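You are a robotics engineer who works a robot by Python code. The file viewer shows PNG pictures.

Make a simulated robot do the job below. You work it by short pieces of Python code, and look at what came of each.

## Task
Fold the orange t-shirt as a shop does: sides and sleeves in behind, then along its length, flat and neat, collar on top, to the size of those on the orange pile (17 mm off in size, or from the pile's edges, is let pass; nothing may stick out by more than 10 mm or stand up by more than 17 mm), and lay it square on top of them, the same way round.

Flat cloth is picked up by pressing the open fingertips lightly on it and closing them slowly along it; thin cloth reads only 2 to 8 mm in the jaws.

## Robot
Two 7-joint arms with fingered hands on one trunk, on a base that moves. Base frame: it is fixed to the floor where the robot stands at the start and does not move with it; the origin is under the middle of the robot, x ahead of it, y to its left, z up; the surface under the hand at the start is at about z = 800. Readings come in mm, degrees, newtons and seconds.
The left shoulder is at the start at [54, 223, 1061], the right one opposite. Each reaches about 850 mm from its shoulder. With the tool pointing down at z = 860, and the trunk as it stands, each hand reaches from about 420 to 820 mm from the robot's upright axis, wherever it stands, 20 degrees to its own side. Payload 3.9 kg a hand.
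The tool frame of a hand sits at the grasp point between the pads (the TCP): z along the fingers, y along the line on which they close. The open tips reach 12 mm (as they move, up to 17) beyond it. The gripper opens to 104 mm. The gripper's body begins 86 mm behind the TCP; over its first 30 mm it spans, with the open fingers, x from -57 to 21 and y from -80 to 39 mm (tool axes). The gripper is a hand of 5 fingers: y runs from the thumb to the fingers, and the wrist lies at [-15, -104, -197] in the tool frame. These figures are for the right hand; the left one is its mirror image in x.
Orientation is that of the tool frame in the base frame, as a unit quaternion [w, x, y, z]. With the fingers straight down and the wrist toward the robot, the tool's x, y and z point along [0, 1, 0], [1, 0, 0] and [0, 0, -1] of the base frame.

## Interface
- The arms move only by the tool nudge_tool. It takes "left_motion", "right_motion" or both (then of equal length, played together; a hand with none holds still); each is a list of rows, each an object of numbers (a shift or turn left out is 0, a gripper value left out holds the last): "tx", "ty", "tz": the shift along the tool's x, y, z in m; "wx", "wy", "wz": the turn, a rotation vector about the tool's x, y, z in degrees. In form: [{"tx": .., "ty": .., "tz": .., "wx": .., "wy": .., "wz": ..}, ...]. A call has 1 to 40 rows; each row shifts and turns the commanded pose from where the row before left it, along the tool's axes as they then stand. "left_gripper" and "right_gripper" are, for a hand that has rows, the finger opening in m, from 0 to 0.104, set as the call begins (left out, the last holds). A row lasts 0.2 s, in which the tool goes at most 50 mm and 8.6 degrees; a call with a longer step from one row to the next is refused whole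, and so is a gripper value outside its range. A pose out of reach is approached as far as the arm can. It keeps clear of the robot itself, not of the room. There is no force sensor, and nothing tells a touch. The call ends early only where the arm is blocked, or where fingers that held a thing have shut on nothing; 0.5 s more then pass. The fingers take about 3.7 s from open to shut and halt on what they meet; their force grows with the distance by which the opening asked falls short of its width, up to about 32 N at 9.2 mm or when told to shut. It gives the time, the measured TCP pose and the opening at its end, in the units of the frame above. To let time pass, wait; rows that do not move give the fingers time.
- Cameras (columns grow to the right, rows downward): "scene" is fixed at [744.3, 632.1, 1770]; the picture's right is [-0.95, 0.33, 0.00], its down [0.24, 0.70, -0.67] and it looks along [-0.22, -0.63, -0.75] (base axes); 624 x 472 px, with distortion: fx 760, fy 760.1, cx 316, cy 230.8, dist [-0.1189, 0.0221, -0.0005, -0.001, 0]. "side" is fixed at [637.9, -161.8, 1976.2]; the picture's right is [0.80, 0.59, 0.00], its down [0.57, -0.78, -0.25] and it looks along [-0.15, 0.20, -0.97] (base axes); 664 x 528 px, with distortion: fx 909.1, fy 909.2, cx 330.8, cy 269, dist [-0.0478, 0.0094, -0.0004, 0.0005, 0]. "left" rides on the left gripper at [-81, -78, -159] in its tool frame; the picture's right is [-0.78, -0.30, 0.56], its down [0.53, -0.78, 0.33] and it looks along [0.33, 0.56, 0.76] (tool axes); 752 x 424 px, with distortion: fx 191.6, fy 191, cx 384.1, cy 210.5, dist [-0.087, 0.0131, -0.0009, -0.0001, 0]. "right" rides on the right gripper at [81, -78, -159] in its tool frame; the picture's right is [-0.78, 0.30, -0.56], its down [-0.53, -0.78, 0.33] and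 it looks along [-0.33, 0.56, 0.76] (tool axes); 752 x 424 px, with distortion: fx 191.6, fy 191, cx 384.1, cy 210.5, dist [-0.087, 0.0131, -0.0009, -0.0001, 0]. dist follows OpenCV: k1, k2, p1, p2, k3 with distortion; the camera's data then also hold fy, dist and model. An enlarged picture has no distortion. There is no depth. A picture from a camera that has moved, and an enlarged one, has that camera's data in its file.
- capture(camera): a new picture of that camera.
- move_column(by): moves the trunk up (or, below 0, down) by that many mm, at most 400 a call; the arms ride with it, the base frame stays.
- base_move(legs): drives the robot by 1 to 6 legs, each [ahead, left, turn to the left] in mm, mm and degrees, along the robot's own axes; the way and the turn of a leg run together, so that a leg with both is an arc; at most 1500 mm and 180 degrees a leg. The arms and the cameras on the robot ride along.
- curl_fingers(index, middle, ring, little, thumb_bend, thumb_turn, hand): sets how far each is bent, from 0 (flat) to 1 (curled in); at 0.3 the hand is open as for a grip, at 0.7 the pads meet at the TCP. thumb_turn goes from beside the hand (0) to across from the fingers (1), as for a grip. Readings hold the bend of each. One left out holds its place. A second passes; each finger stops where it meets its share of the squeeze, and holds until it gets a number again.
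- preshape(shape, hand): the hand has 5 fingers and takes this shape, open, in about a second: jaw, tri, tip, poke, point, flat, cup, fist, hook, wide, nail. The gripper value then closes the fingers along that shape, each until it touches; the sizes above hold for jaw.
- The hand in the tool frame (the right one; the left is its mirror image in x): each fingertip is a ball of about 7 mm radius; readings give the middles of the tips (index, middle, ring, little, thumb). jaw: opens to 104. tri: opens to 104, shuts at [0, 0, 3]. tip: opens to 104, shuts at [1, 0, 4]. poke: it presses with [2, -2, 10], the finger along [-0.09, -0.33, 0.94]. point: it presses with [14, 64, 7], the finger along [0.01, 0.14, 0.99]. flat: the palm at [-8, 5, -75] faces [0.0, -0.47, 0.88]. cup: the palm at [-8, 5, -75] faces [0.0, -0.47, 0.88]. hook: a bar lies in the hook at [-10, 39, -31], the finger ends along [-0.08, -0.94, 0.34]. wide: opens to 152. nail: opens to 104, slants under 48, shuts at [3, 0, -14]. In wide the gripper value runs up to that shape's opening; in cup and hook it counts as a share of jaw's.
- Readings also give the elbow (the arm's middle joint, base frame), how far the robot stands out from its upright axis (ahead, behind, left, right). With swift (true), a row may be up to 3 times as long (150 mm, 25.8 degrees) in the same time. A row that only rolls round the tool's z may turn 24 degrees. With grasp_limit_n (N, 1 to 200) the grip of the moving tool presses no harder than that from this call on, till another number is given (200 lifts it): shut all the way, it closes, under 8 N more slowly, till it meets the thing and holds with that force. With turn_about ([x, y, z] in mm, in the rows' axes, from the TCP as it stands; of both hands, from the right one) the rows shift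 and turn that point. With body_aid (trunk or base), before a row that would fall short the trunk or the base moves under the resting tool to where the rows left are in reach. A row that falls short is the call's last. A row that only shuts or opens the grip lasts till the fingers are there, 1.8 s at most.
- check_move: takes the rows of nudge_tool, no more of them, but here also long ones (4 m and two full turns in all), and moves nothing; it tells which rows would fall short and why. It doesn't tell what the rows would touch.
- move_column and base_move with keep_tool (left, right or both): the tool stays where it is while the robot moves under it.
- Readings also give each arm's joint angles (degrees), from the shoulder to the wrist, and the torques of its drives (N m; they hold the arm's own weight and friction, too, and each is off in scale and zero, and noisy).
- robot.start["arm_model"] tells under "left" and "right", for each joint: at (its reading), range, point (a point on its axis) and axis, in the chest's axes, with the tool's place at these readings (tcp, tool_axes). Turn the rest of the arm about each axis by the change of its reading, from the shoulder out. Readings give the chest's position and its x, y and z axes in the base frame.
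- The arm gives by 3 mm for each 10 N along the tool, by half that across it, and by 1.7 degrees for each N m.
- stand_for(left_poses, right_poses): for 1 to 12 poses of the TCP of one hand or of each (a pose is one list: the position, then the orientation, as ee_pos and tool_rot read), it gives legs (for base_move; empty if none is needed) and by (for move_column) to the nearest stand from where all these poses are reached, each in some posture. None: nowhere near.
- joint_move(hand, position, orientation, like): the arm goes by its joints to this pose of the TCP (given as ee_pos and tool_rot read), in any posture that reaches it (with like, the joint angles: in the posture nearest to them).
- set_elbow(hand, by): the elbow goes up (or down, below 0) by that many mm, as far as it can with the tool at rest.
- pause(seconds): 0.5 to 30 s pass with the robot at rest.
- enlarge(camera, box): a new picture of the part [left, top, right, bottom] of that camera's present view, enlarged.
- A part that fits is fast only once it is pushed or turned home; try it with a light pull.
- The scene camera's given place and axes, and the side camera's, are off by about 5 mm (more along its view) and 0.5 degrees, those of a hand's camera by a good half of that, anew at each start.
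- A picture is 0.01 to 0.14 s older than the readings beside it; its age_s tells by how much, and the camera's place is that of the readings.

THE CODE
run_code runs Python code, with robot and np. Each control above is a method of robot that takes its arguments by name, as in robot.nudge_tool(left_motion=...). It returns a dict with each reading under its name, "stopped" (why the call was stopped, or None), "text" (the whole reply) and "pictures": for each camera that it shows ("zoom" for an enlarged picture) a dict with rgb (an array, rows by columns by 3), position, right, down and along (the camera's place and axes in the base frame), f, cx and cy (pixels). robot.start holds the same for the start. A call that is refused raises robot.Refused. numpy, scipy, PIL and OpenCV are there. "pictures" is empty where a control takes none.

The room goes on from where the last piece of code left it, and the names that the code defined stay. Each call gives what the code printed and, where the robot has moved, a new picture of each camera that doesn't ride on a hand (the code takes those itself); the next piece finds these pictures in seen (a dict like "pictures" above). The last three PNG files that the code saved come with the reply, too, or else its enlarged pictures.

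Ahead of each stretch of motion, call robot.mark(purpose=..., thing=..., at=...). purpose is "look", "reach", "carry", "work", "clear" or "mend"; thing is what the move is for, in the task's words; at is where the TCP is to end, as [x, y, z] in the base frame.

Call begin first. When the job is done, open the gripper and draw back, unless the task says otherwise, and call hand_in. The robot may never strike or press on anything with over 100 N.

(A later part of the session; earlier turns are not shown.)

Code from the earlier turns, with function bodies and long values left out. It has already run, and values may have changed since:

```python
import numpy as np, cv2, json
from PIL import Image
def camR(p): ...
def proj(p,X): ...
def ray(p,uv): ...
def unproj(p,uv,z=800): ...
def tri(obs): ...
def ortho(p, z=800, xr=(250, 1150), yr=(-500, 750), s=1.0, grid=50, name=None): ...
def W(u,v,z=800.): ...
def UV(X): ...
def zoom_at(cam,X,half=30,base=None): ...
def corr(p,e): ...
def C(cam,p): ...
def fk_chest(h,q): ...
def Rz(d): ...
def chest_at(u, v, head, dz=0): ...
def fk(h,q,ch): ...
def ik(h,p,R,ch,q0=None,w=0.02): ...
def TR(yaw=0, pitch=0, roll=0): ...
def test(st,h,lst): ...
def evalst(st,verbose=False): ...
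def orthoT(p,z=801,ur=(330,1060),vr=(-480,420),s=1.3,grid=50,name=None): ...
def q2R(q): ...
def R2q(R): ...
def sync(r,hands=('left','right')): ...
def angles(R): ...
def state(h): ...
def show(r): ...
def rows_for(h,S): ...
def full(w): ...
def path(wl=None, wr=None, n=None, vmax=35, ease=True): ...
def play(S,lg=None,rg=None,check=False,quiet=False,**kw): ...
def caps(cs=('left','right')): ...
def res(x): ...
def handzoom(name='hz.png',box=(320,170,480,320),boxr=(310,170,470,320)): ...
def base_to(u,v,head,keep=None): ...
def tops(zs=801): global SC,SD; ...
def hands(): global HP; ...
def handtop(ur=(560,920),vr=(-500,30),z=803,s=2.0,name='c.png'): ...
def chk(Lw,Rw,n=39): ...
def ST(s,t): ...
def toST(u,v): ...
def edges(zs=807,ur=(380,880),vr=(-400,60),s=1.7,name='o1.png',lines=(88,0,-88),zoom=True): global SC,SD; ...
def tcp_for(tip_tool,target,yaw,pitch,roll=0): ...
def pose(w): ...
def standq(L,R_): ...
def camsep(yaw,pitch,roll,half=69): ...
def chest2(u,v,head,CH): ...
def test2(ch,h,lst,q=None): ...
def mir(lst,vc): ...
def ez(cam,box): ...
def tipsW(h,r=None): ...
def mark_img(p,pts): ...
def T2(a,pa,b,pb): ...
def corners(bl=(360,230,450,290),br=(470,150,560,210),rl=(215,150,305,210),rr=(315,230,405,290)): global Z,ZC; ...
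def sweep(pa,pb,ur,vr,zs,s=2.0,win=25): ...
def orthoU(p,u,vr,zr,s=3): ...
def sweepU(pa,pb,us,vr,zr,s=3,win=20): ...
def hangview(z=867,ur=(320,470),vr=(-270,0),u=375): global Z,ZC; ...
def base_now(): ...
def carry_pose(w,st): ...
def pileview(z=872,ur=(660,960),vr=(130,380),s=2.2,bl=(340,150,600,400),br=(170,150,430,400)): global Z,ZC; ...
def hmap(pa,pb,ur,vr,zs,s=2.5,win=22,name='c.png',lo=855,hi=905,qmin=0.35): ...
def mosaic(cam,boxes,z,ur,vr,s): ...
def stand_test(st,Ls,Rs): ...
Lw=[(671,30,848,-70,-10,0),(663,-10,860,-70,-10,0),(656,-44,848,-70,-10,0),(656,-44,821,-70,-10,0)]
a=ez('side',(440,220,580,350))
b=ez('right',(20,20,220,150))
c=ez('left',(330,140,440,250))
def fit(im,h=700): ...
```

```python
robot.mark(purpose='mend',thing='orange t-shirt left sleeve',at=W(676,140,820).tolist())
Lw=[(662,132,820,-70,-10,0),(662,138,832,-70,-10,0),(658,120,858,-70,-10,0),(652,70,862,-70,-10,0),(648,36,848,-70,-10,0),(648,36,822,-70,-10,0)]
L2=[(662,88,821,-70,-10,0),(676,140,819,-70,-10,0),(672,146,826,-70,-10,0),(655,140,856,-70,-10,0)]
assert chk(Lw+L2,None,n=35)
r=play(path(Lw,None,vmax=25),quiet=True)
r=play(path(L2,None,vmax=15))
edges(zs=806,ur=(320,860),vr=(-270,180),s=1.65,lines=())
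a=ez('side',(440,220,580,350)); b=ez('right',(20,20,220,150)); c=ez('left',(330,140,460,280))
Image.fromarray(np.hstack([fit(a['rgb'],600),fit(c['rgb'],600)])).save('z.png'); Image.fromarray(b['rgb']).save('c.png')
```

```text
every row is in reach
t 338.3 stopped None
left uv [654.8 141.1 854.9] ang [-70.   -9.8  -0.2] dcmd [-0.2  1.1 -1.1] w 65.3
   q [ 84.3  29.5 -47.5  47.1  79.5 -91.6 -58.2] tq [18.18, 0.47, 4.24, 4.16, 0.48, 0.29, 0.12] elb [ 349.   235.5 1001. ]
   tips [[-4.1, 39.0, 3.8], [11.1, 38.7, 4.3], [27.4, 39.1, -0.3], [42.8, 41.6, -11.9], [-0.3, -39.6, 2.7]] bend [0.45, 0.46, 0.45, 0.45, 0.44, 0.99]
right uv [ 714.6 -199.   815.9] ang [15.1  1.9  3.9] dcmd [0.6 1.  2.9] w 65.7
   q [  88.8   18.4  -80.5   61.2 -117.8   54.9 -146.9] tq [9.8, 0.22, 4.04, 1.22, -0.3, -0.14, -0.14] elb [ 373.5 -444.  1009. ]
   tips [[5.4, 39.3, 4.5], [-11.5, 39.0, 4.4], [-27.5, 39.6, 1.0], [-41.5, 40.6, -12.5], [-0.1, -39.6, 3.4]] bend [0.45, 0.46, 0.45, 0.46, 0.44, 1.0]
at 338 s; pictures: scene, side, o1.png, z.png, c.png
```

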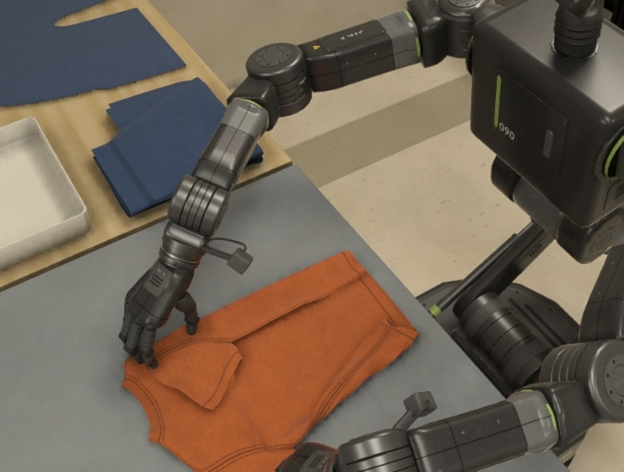

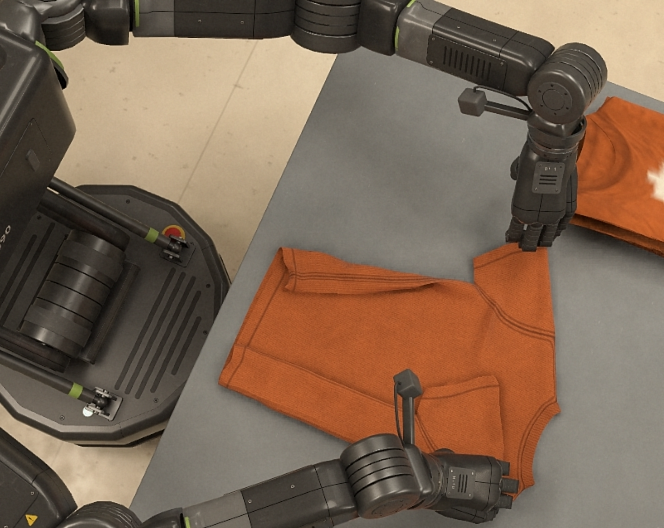

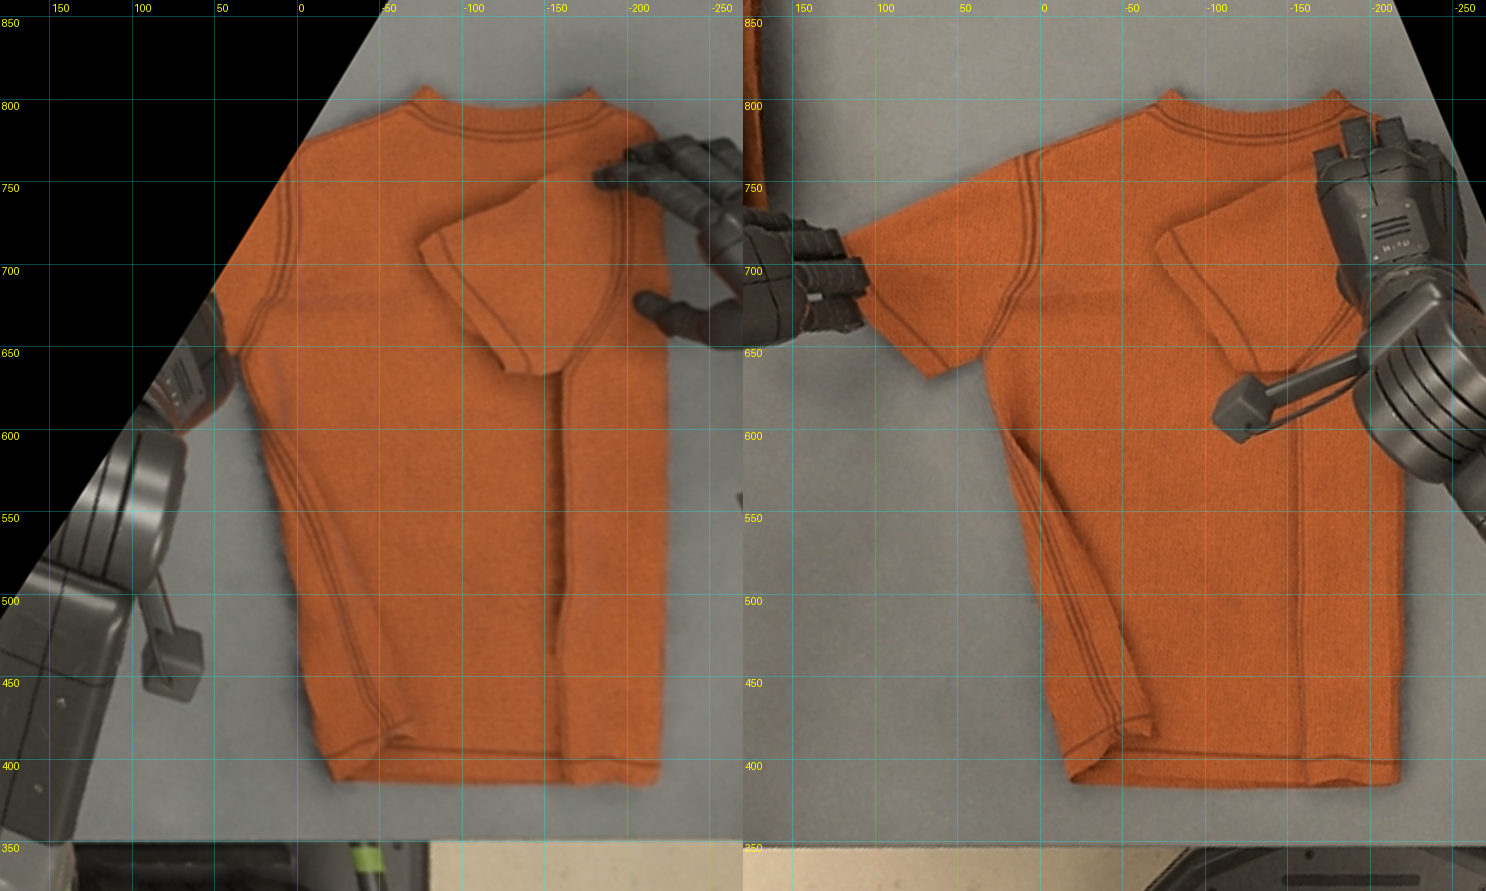

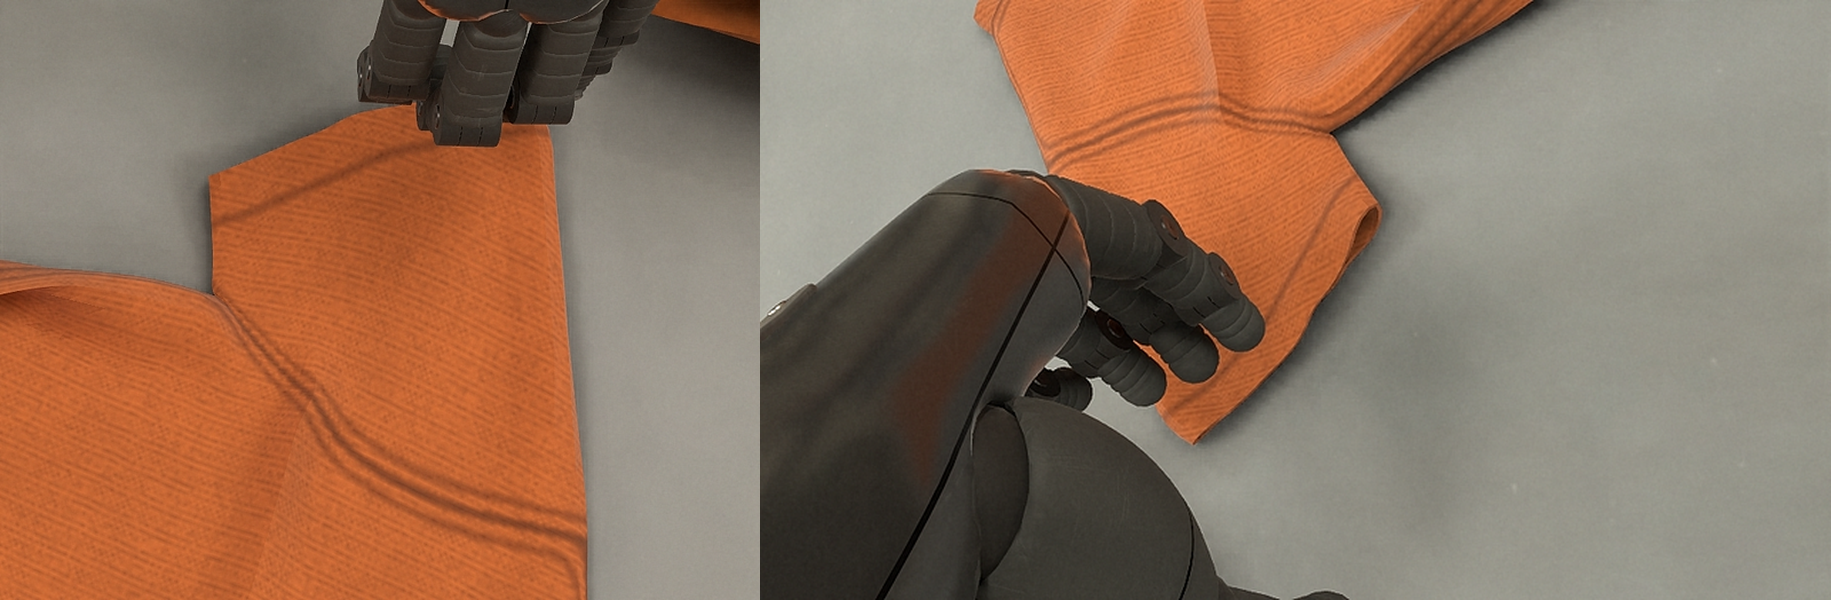

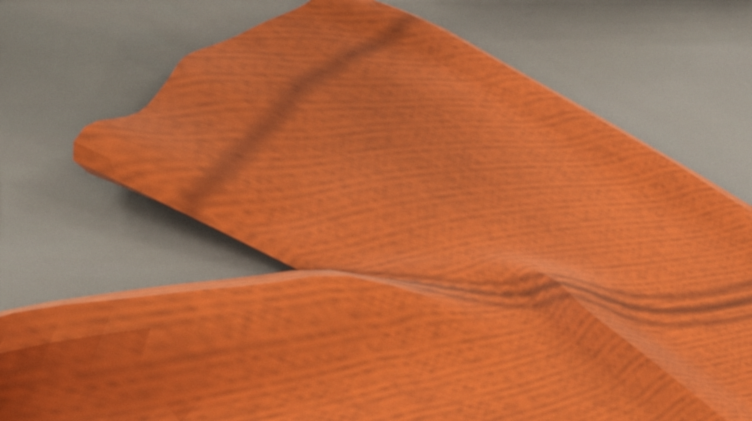

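```python
robot.mark(purpose='mend',thing='orange t-shirt left hem corner',at=W(378,72,819).tolist())
Lw=[(640,130,866,-70,-10,0),(530,50,880,-70,-10,0),(420,-24,860,-70,-10,0),(413,-27,838,-70,-10,0),(413,-27,821,-70,-10,0)]
Rw=[(714,-200,842,15,2,4),(570,-195,875,25,2,3),(432,-189,852,35,2,2),(425,-188,830,35,2,2),(425,-188,813.5,35,2,2)]
L2=[(395,25,820.5,-70,-10,0),(378,72,819,-70,-10,0)]
assert chk(Lw,Rw,n=25)
r=play(path(Lw,Rw,vmax=28))
assert chk(L2,None,n=10)
r=play(path(L2,None,vmax=12))
print(UV(tipsW('left')))
edges(zs=806,ur=(320,860),vr=(-270,180),s=1.65,lines=())
hands()
```

```text
every row is in reach
t 342.1 stopped None
left uv [413.  -27.7 821.3] ang [-70.   -9.6  -0.2] dcmd [-0.  -0.7  0.3] w 65.0
   q [ 60.7  40.6 -49.3 121.2  73.1 -87.6  -3.3] tq [9.57, 2.01, 4.55, 2.4, -0.03, 0.43, 0.05] elb [274.2 289.  913. ]
   tips [[-6.7, 38.3, 4.2], [11.4, 37.8, 3.6], [27.4, 39.1, -0.3], [42.8, 41.6, -11.9], [-0.3, -39.6, 2.7]] bend [0.46, 0.46, 0.45, 0.45, 0.44, 0.99]
right uv [ 424.9 -187.8  815.3] ang [35.   1.8  2. ] dcmd [-0.1  0.2  1.8] w 63.4
   q [  83.4   43.3  -84.5  130.1 -132.2   68.1 -123.5] tq [6.65, 0.4, 4.51, 0.74, -0.43, -0.16, -0.22] elb [ 304.  -569.5  997. ]
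   tips [[5.4, 39.3, 4.5], [-11.5, 39.0, 4.4], [-27.5, 39.6, 1.0], [-41.5, 40.6, -12.5], [-0.1, -39.6, 3.4]] bend [0.45, 0.46, 0.45, 0.46, 0.46, 0.99]
every row is in reach
t 345.0 stopped None
left uv [378.   71.6 820.3] ang [-70.   -9.7  -0.1] dcmd [ 0.  -0.4  1.3] w 66.0
   q [ 51.2  61.5 -40.  128.3  83.7 -80.8 -14. ] tq [7.14, 5.8, 4.29, 1.99, -0.09, -0.13, 0.1] elb [187.4 370.  948. ]
   tips [[-6.7, 38.3, 4.2], [12.2, 40.2, 3.7], [27.4, 39.1, -0.3], [42.8, 41.6, -11.9], [-0.3, -39.6, 2.7]] bend [0.46, 0.45, 0.45, 0.45, 0.44, 0.99]
right uv [ 424.9 -187.3  815.9] ang [35.   1.7  2. ] dcmd [-0.1  0.7  2.4] w 66.0
   q [  83.5   43.2  -84.5  130.  -131.9   68.1 -123.5] tq [6.71, 0.84, 4.13, 0.59, -0.52, 0.04, -0.27] elb [ 304.2 -568.5  997. ]
   tips [[5.4, 39.3, 4.5], [-11.5, 39.0, 4.4], [-27.5, 39.6, 1.0], [-41.5, 40.6, -12.5], [-0.1, -39.1, 3.2]] bend [0.45, 0.45, 0.45, 0.46, 0.44, 1.0]
[[384.4  34.5 809.7]
 [402.8  39.1 809.8]
 [417.   44.7 813.9]
 [433.   45.8 824.9]
 [364.2 108.6 824.3]]
at 345 s; pictures: scene, side, o1.png, h.png
```

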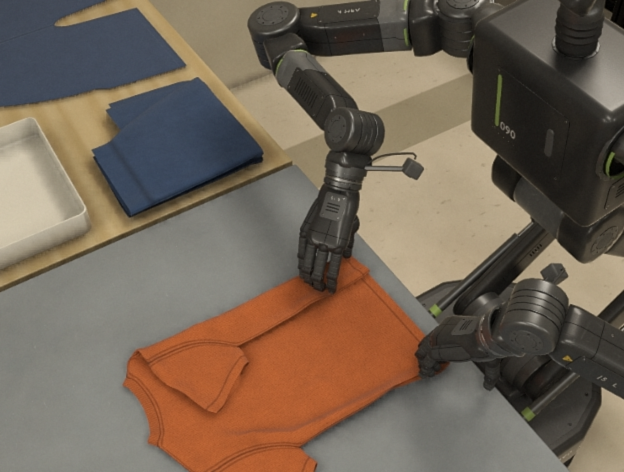

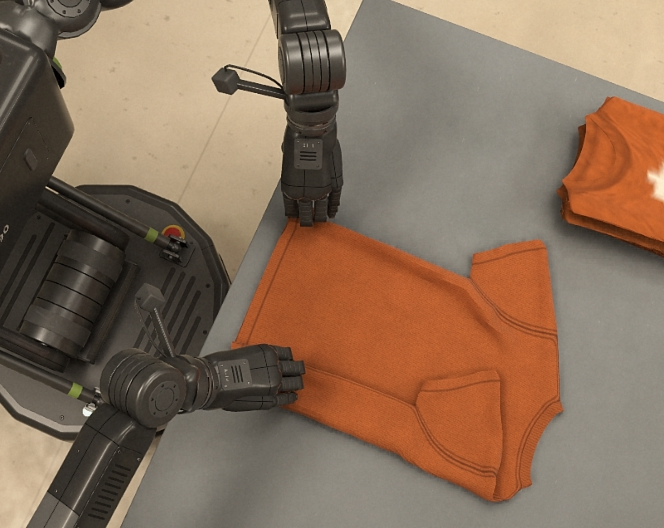

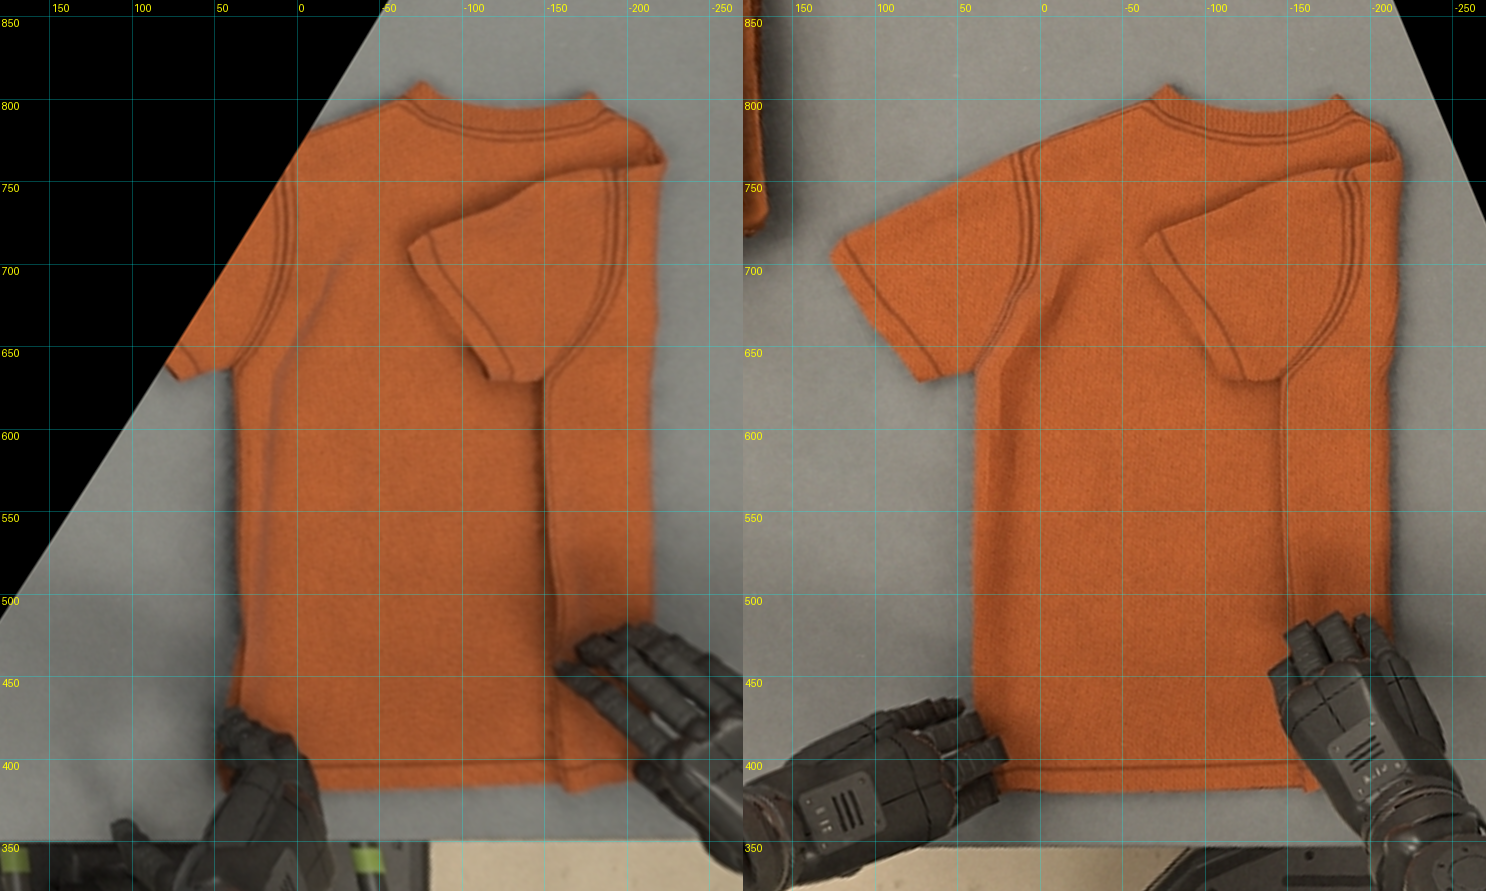

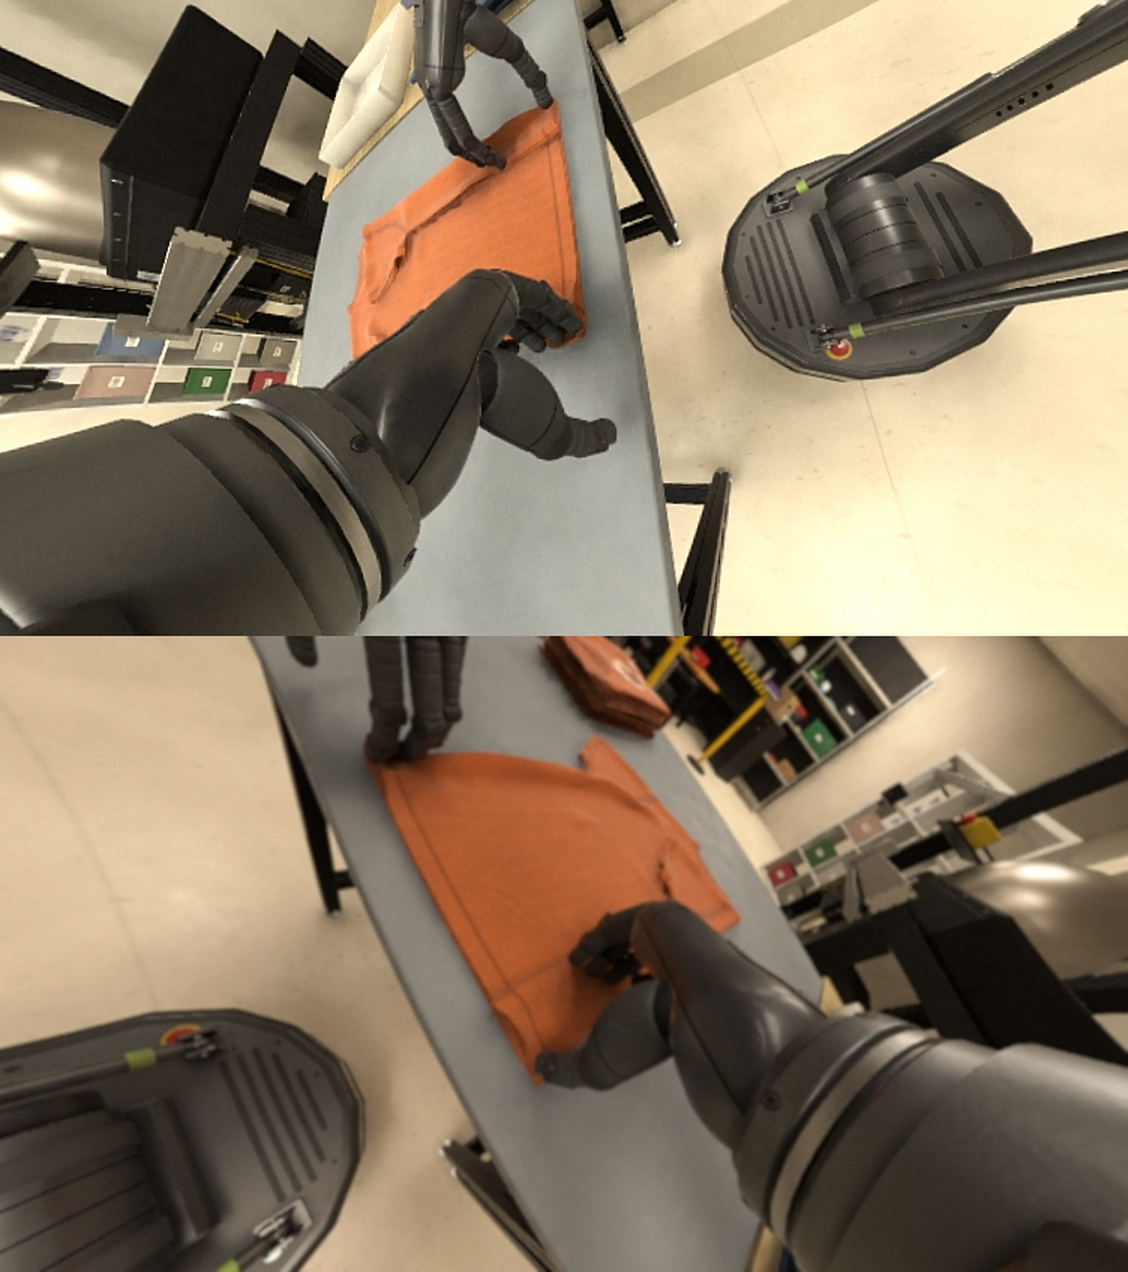

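```python
robot.mark(purpose='reach',thing='orange t-shirt left sleeve and hem corner',at=W(686,80,810).tolist())
Lw=[(380,76,842,-70,-9,0),(520,92,880,-75,-3,0),(672,99,852,-80,3,0),(683,99,830,-80,3,0),(683,99,810,-80,3,0)]
Rw=[(425,-188,838,35,2,2),(420,-110,872,48,0,1),(407,20,852,66,-2,0),(405,35,830,66,-2,0),(405,35,810,66,-2,0)]
assert chk(Lw,Rw,n=25)
S=path(Lw,Rw,vmax=28)
# lift clear first, then narrow the grip on the way
k=4
r=play({h:S[h][:k] for h in S},quiet=True) if False else None
r=play(S,lg=40,rg=38) if False else None
print({h:np.round(S[h][:6],1) for h in S})
```

```text
every row is in reach
{'left': array([[378.1,  72.8, 823.8, -70. ,  -9.8,   0. ],
       [379.2,  75. , 837.4, -70. ,  -9.3,   0. ],
       [384.5,  78.1, 849. , -70.1,  -8.4,   0. ],
       [402.3,  81.6, 859.6, -70.7,  -7.3,   0. ],
       [429.4,  84.8, 868.3, -71.7,  -6.2,   0. ],
       [461.3,  87.7, 874.8, -72.9,  -5.1,   0. ]]), 'right': array([[ 425. , -188. ,  818.6,   35. ,    2. ,    2. ],
       [ 425. , -188. ,  833.3,   35. ,    2. ,    2. ],
       [ 424.9, -186.5,  844.5,   35.3,    2. ,    2. ],
       [ 424.4, -178. ,  854.2,   36.7,    1.7,    1.9],
       [ 423.6, -163.7,  862. ,   39.2,    1.3,    1.7],
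       [ 422.4, -145.9,  867.6,   42.2,    0.8,    1.4]])}
at 345 s; pictures: scene, side
```

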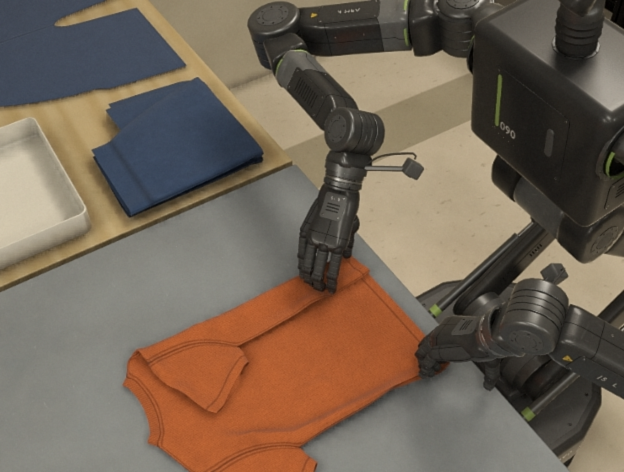

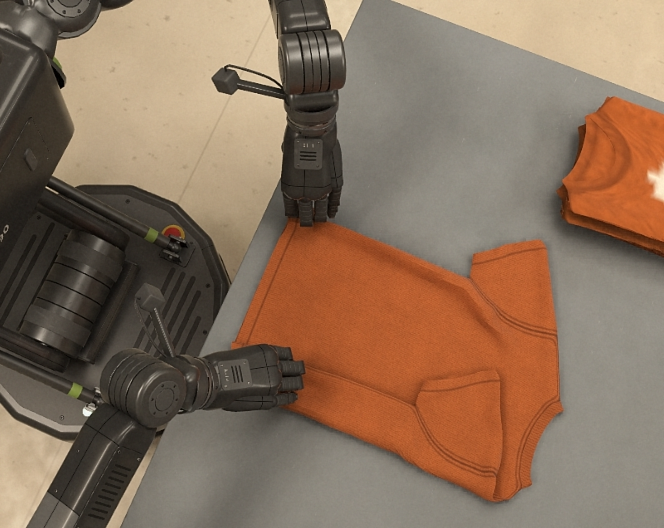

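```python
S=path(Lw[:-1],Rw[:-1],vmax=30)
S={h:S[h][1:] for h in S}
r=play(S,lg=40,rg=38)
print(UV(tipsW('left')));print(UV(tipsW('right')))
edges(zs=804,ur=(320,860),vr=(-270,180),s=1.65,lines=())
hands()
```

```text
t 349.1 stopped None
left uv [683.   98.5 828.9] ang [-79.9   3.   -0.2] dcmd [ 0.  -0.5 -1.1] w 39.3
   q [ 87.8  18.5 -42.8  20.6  85.2 -89.2 -82.6] tq [18.71, 0.43, 2.47, 5.4, 0.86, 0.16, 0.19] elb [ 374.6  178.2 1016. ]
   tips [[-6.1, 27.3, 4.3], [11.3, 27.1, 4.2], [27.1, 27.1, 0.9], [43.6, 29.3, -12.5], [-0.2, -27.9, 3.1]] bend [0.55, 0.55, 0.55, 0.55, 0.55, 1.0]
right uv [405.1  34.1 829.2] ang [66.4 -2.   0.1] dcmd [ 0.1 -0.9 -0.8] w 36.3
   q [  90.     4.6  -86.7  100.7 -116.5   63.8 -147.1] tq [8.92, -0.49, 7.13, 1.58, -0.53, -0.65, 0.0] elb [ 385.9 -364.8 1012. ]
   tips [[6.1, 25.5, 4.5], [-10.9, 26.8, 3.8], [-26.8, 25.9, -0.3], [-42.2, 28.8, -11.9], [-0.3, -27.0, 3.2]] bend [0.55, 0.55, 0.55, 0.55, 0.56, 1.0]
[[681.9  70.4 826.1]
 [699.   73.7 826.1]
 [714.5  76.6 829.4]
 [731.   78.  842.8]
 [678.  125.8 824.3]]
[[409.7  59.8 823.8]
 [425.8  54.1 824.5]
 [440.   47.1 828.6]
 [455.5  43.9 840.1]
 [394.5   9.2 826.9]]
at 349 s; pictures: scene, side, o1.png, h.png
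```

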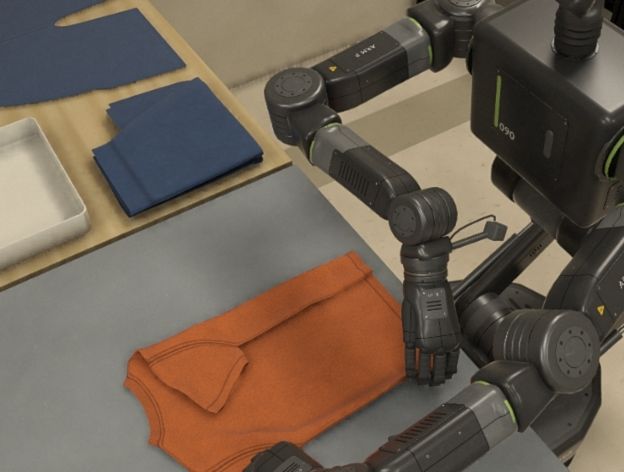

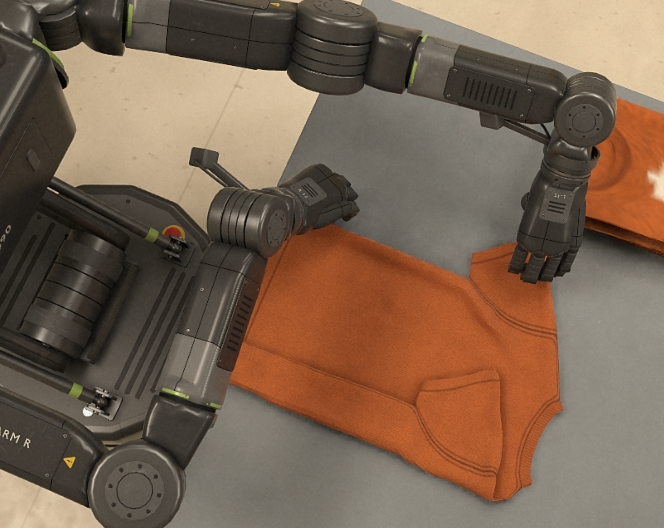

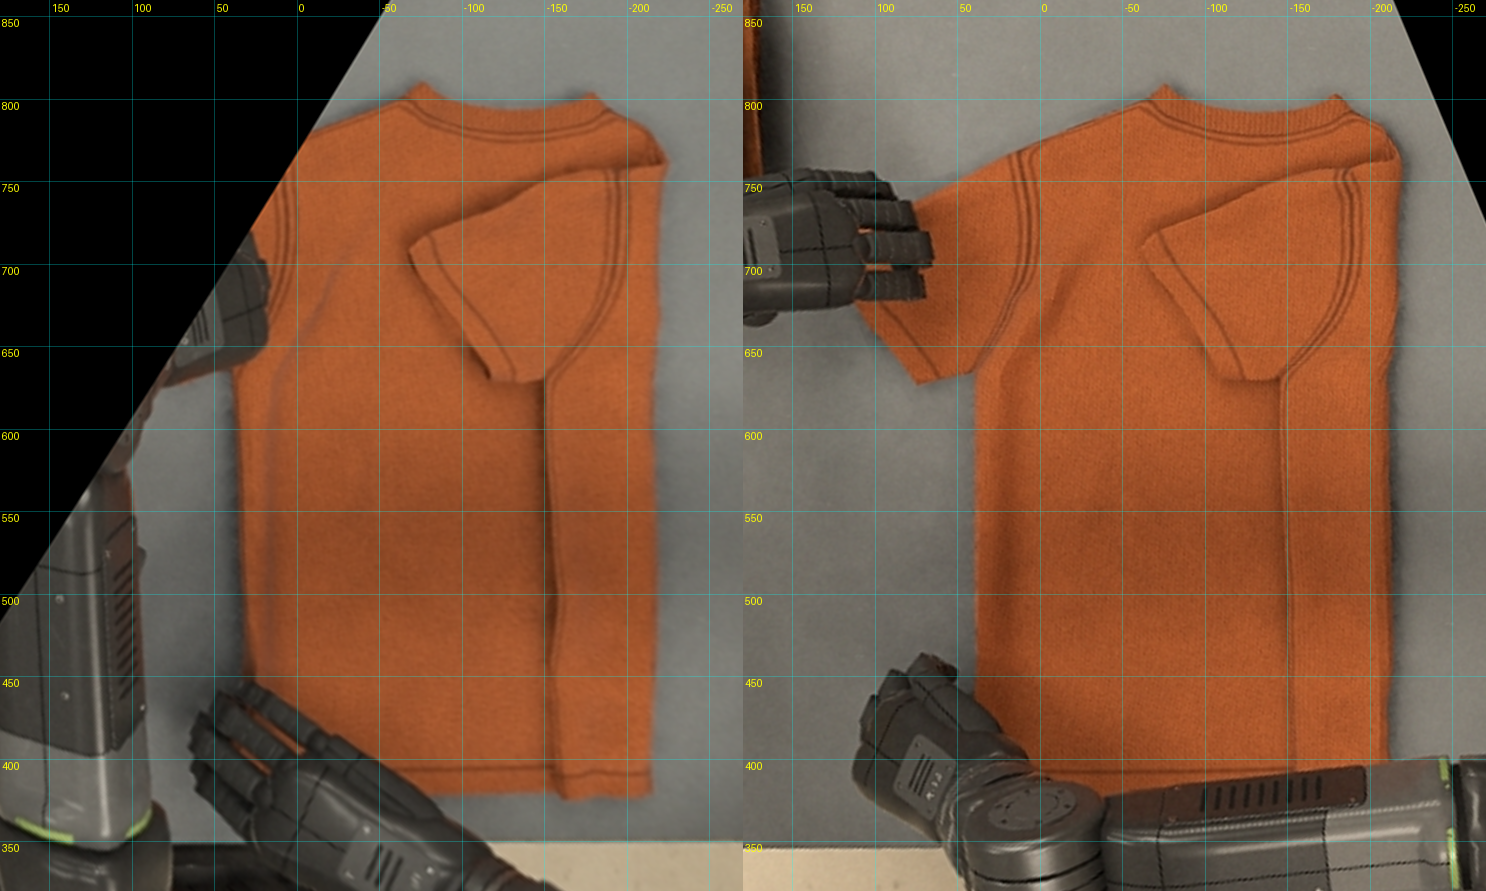

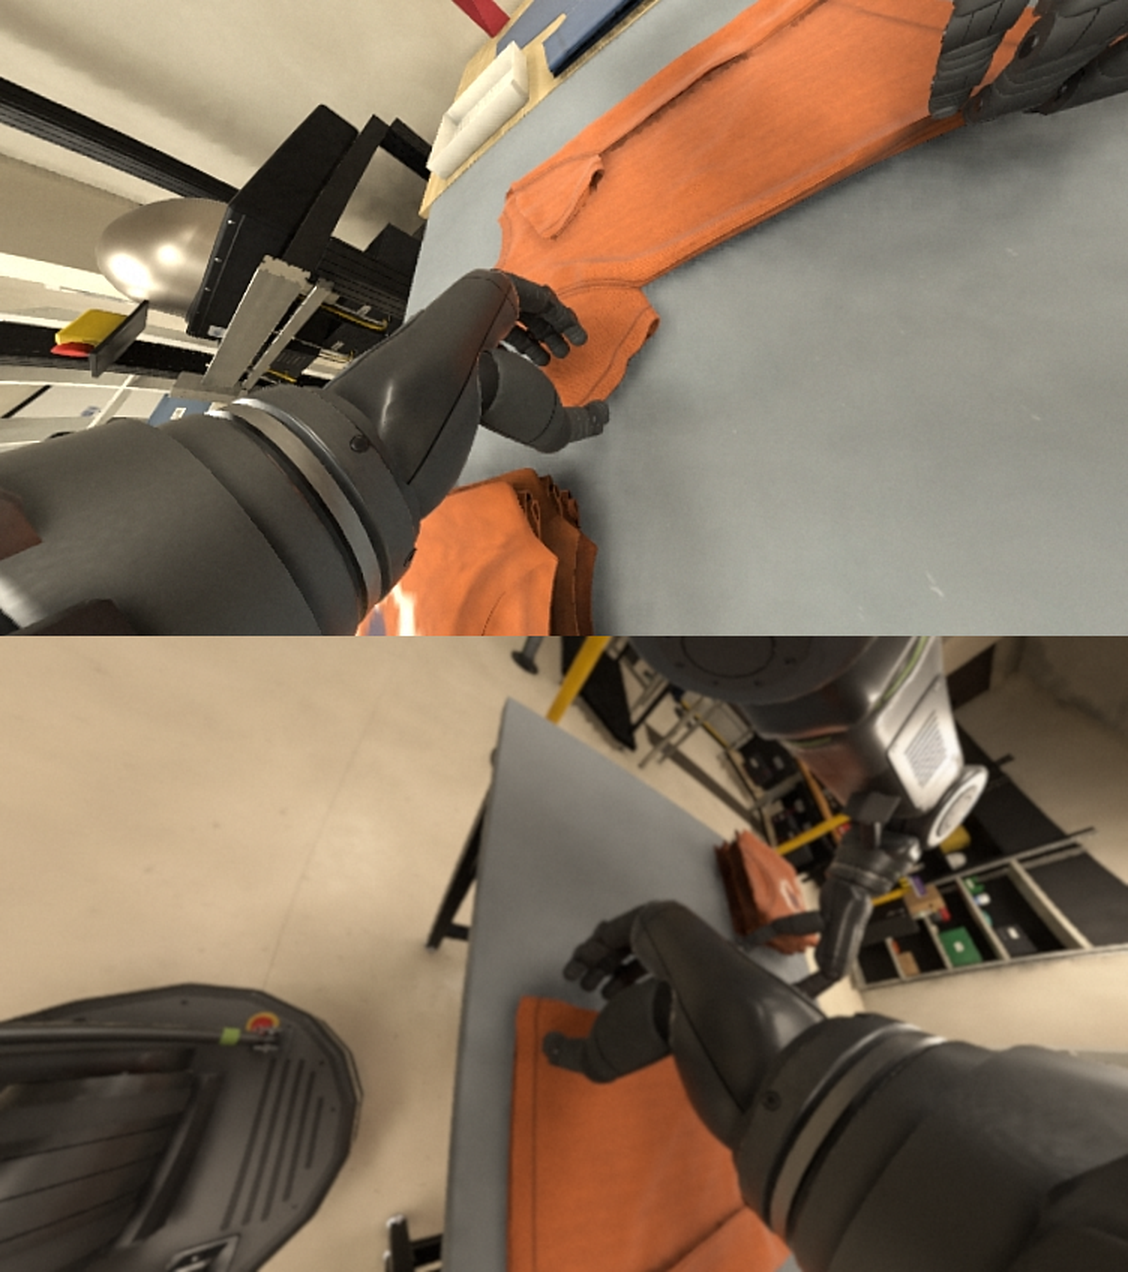

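```python
Ld=[(683,99,809.5,-80,3,0)]; Rd=[(405,34,809.5,66,-2,0)]
Lc=[(686,79,809.5,-80,3,0)]; Rc=[(397.5,17,809.5,66,-2,0)]
LF=[(686,64,864,-80,3,2),(686,21,908,-80,3,3),(686,-37,925,-80,3,4),(686,-95,906,-80,3,4),(686,-136,864,-80,3,3),(686,-147,832,-80,3,3)]
RF=[(397.5,12,840,66,-2,0),(397.5,-8,862,66,-1,0),(397.5,-36,872,66,0,0),(397.5,-64,860,66,1,0),(397.5,-83,841,66,2,0),(397.5,-88,825,66,2,0)]
ok=chk(Ld+Lc+LF,Rd+Rc+RF)
LF2=[(a,b,c,d,e,-f) for a,b,c,d,e,f in LF]
ok2=chk(Ld+Lc+LF2,Rd+Rc+RF)
print(UV(W(686,-147,832)+TR(-80,3,4)@np.array([15,-104,-197])),UV(W(686,-147,832)+TR(-80,3,-4)@np.array([15,-104,-197])))
```

```text
every row is in reach
left hand would fall short: row 28, 38 (row 28: joint 4 at its end (1 is at the shoulder); short by 10.0 mm and 0.0 degrees; the last pose is in reach with the trunk moved by -150.0 mm; with body_aid the robot looks for a place from which the rows are in reach)
[ 667.4  -34.3 1023.9] [ 694.5  -29.7 1021.8]
at 349 s; pictures: scene, side
```

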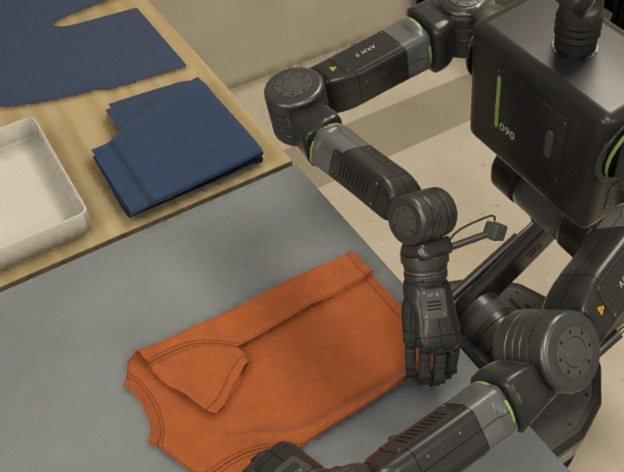

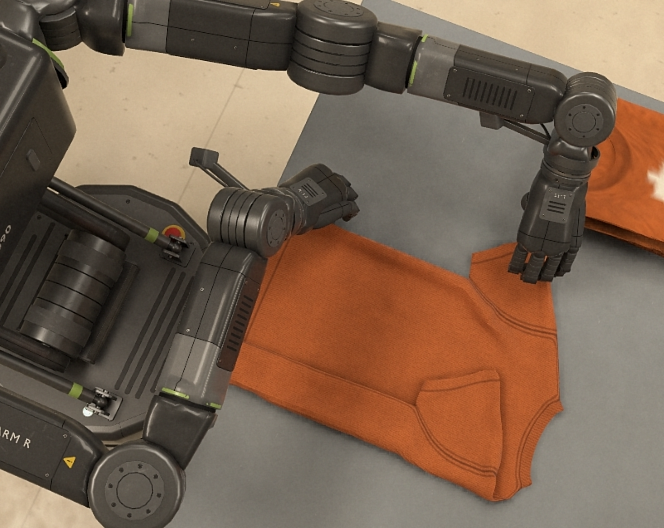

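```python
r=play(path(Ld,Rd,n=4),quiet=True)
S=path(Lc,Rc,n=7,ease=False); S={h:np.vstack([S[h],np.repeat(S[h][-1:],3,0)]) for h in S}
r=play(S,lg=0,rg=0)
robot.mark(purpose='work',thing='orange t-shirt left side',at=W(686,-147,832).tolist())
LF=[(686,64,864,-80,3,3),(686,21,908,-80,3,5),(686,-37,925,-80,2,6),(686,-95,906,-80,1,6),(686,-136,864,-80,0,6),(686,-147,832,-80,0,6)]
RF=[(397.5,12,840,66,-2,0),(397.5,-8,862,66,0,0),(397.5,-36,872,66,3,0),(397.5,-64,860,66,7,0),(397.5,-83,841,66,10,0),(397.5,-88,825,66,12,0)]
if chk(LF,RF):
    r=play(path(LF[:3],RF[:3],vmax=20))
edges(zs=804,ur=(320,860),vr=(-270,180),s=1.65,lines=())
hands()
```

```text
t 352.9 stopped None
left uv [685.8  77.  813.7] ang [-80.   3.  -0.] dcmd [-0.2 -2.   4.2] w 0.0
   q [ 87.   15.8 -42.4  18.6  84.3 -86.7 -83.3] tq [14.09, -0.34, 0.34, 3.4, -0.06, 0.26, 0.09] elb [ 377.2  163.2 1011. ]
   tips [[-6.3, 1.7, 4.2], [11.3, 1.2, 5.2], [27.4, -0.1, 0.4], [43.3, 2.2, -12.2], [-0.2, -12.3, 3.9]] bend [0.7, 0.71, 0.72, 0.72, 0.7, 1.0]
right uv [397.5  16.5 813. ] ang [66.2 -1.7 -0. ] dcmd [-0.  -0.5  3.5] w 0.0
   q [  88.3    7.7  -88.3  104.4 -118.9   62.6 -146. ] tq [7.61, 0.11, 4.12, 0.62, -0.32, 0.08, -0.17] elb [ 382.8 -382.5 1003. ]
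   tips [[7.2, 4.4, 4.7], [-9.4, 3.2, 4.8], [-27.4, -0.5, 0.0], [-42.9, 2.4, -12.1], [0.2, -5.5, 2.8]] bend [0.69, 0.7, 0.72, 0.72, 0.7, 1.0]
every row is in reach
t 357.2 stopped None
left uv [686.2 -38.  923.4] ang [-80.1   2.1   5.5] dcmd [ 0.2 -1.  -1.6] w 0.0
   q [ 90.   13.6 -45.7  43.3  82.3 -85.2 -58.4] tq [18.77, -0.77, 3.89, 4.78, 0.63, 0.6, 0.13] elb [ 382.5  150.6 1026. ]
   tips [[-5.8, 5.0, 4.3], [10.7, 1.2, 3.8], [27.4, -0.1, 0.4], [43.3, 2.2, -12.2], [1.1, -8.7, 3.9]] bend [0.69, 0.71, 0.72, 0.72, 0.7, 1.0]
right uv [397.6 -37.7 871.4] ang [65.9  2.9  0.2] dcmd [ 0.1 -1.7 -0.6] w 0.0
   q [  91.9   19.4  -82.5  116.4 -114.7   63.3 -146. ] tq [8.98, -0.31, 6.92, 0.85, -0.48, -0.67, -0.02] elb [ 374.3 -449.3 1026. ]
   tips [[7.2, 4.4, 4.7], [-9.4, 3.2, 4.8], [-27.4, -0.5, 0.0], [-42.2, 2.2, -12.0], [0.2, -5.5, 2.8]] bend [0.69, 0.7, 0.72, 0.72, 0.7, 1.0]
at 357 s; pictures: scene, side, o1.png, h.png
```

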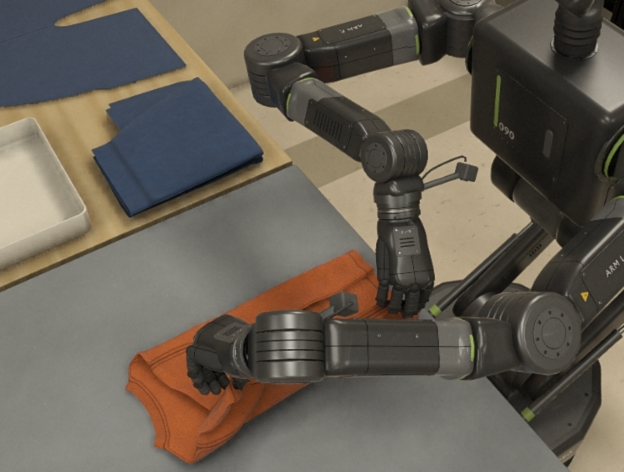

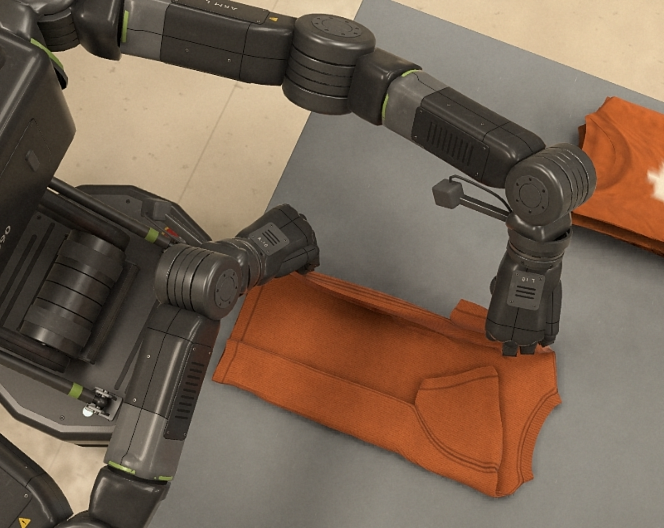

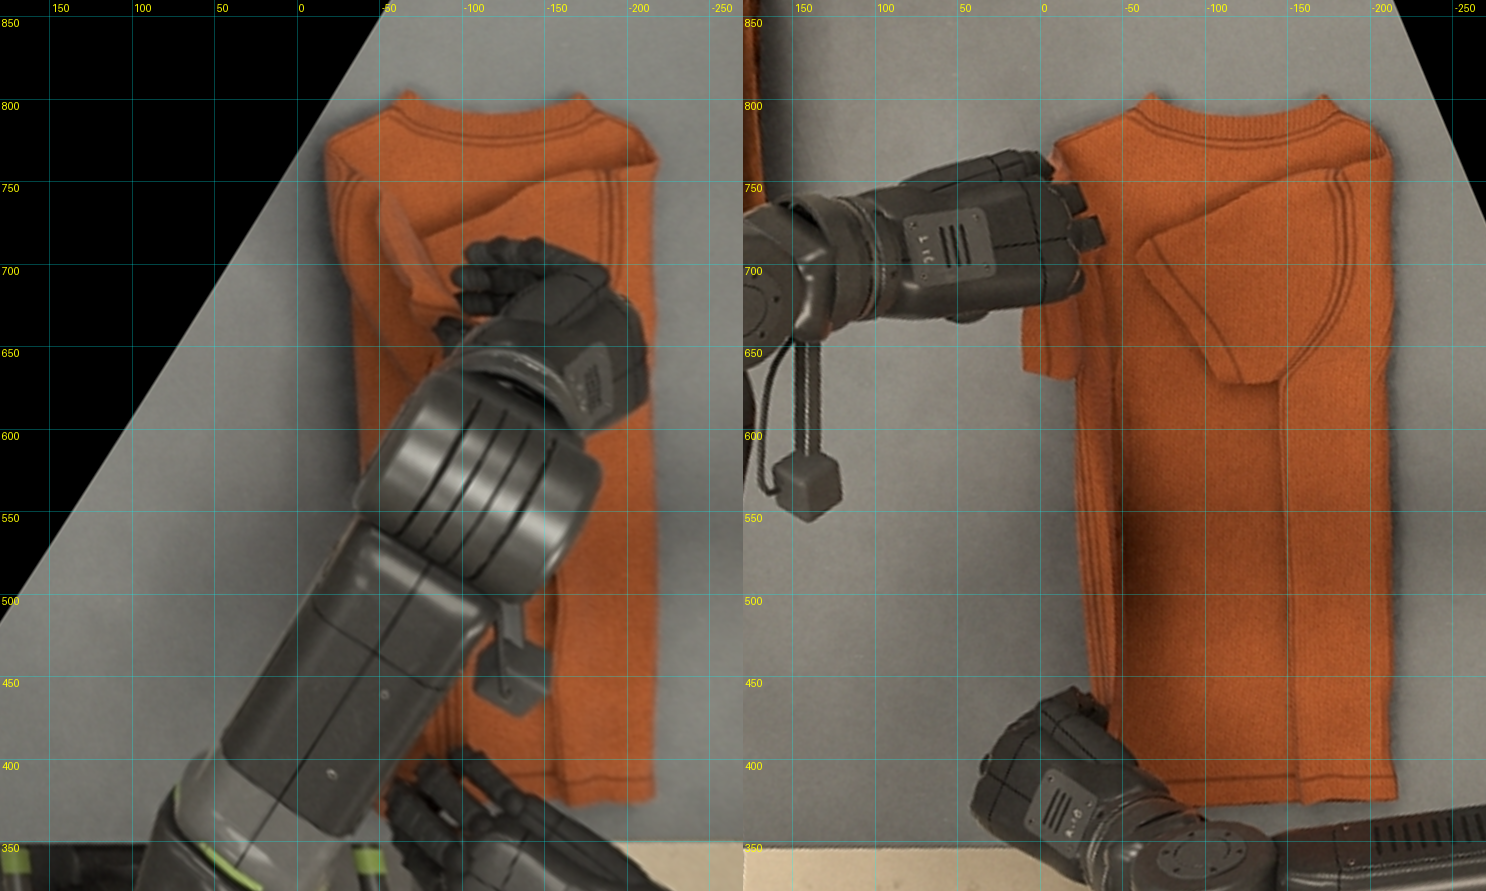

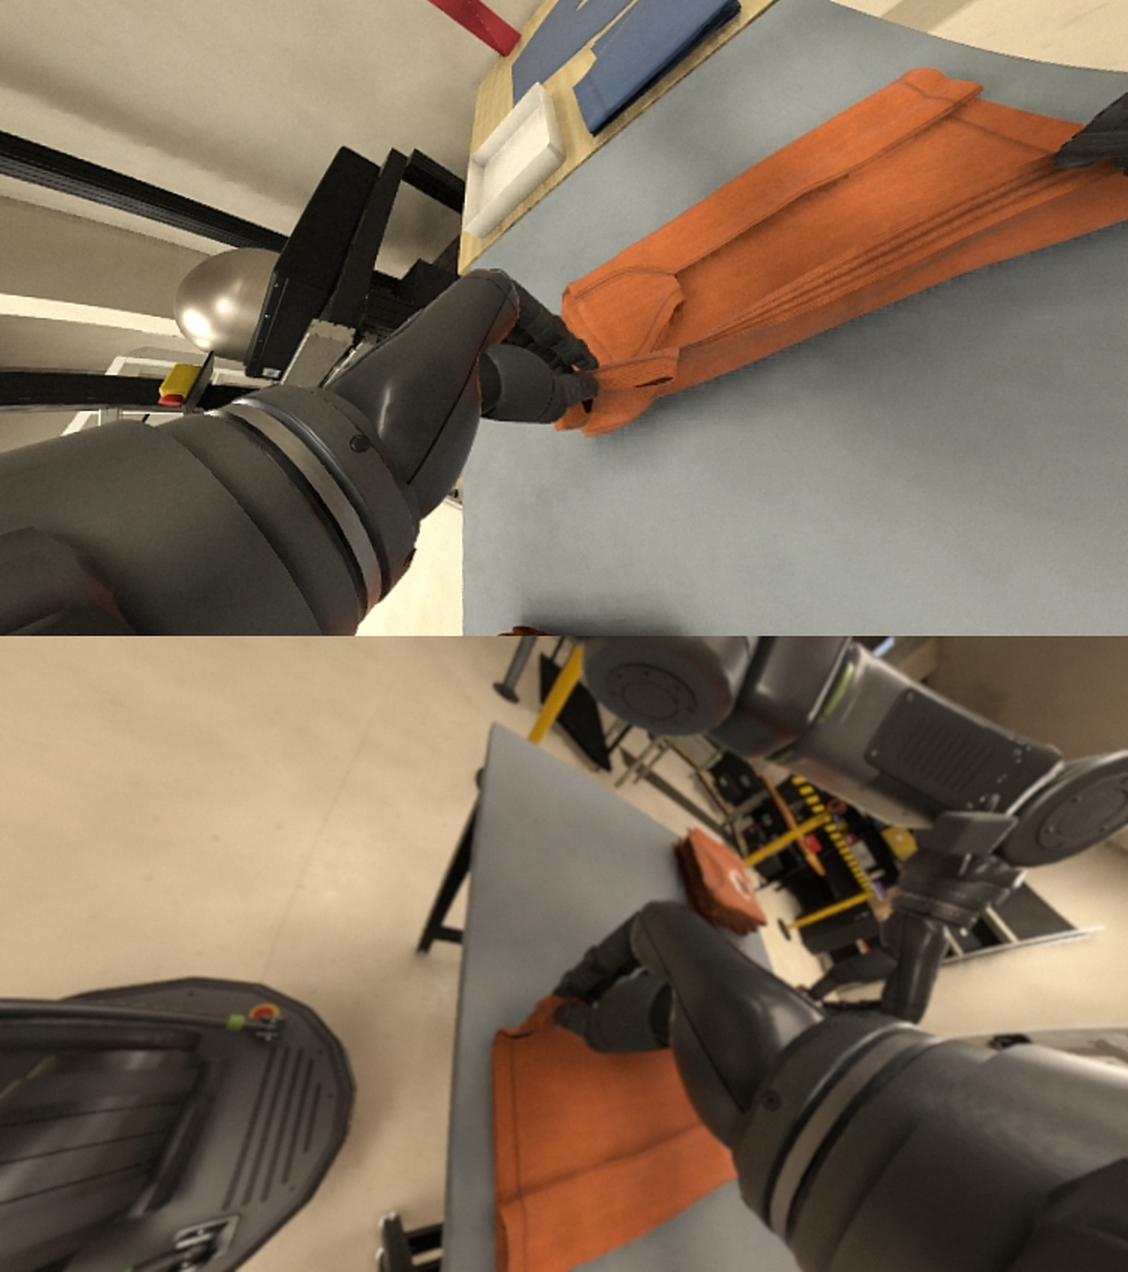

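```python
a=ez('left',(350,200,480,310)); b=ez('right',(310,200,440,310)); c=ez('scene',(130,320,290,470))
Image.fromarray(np.hstack([fit(a['rgb'],500),fit(b['rgb'],500)])).save('z.png'); Image.fromarray(c['rgb']).save('c.png')
```

```text
at 357 s; pictures: z.png, c.png
```

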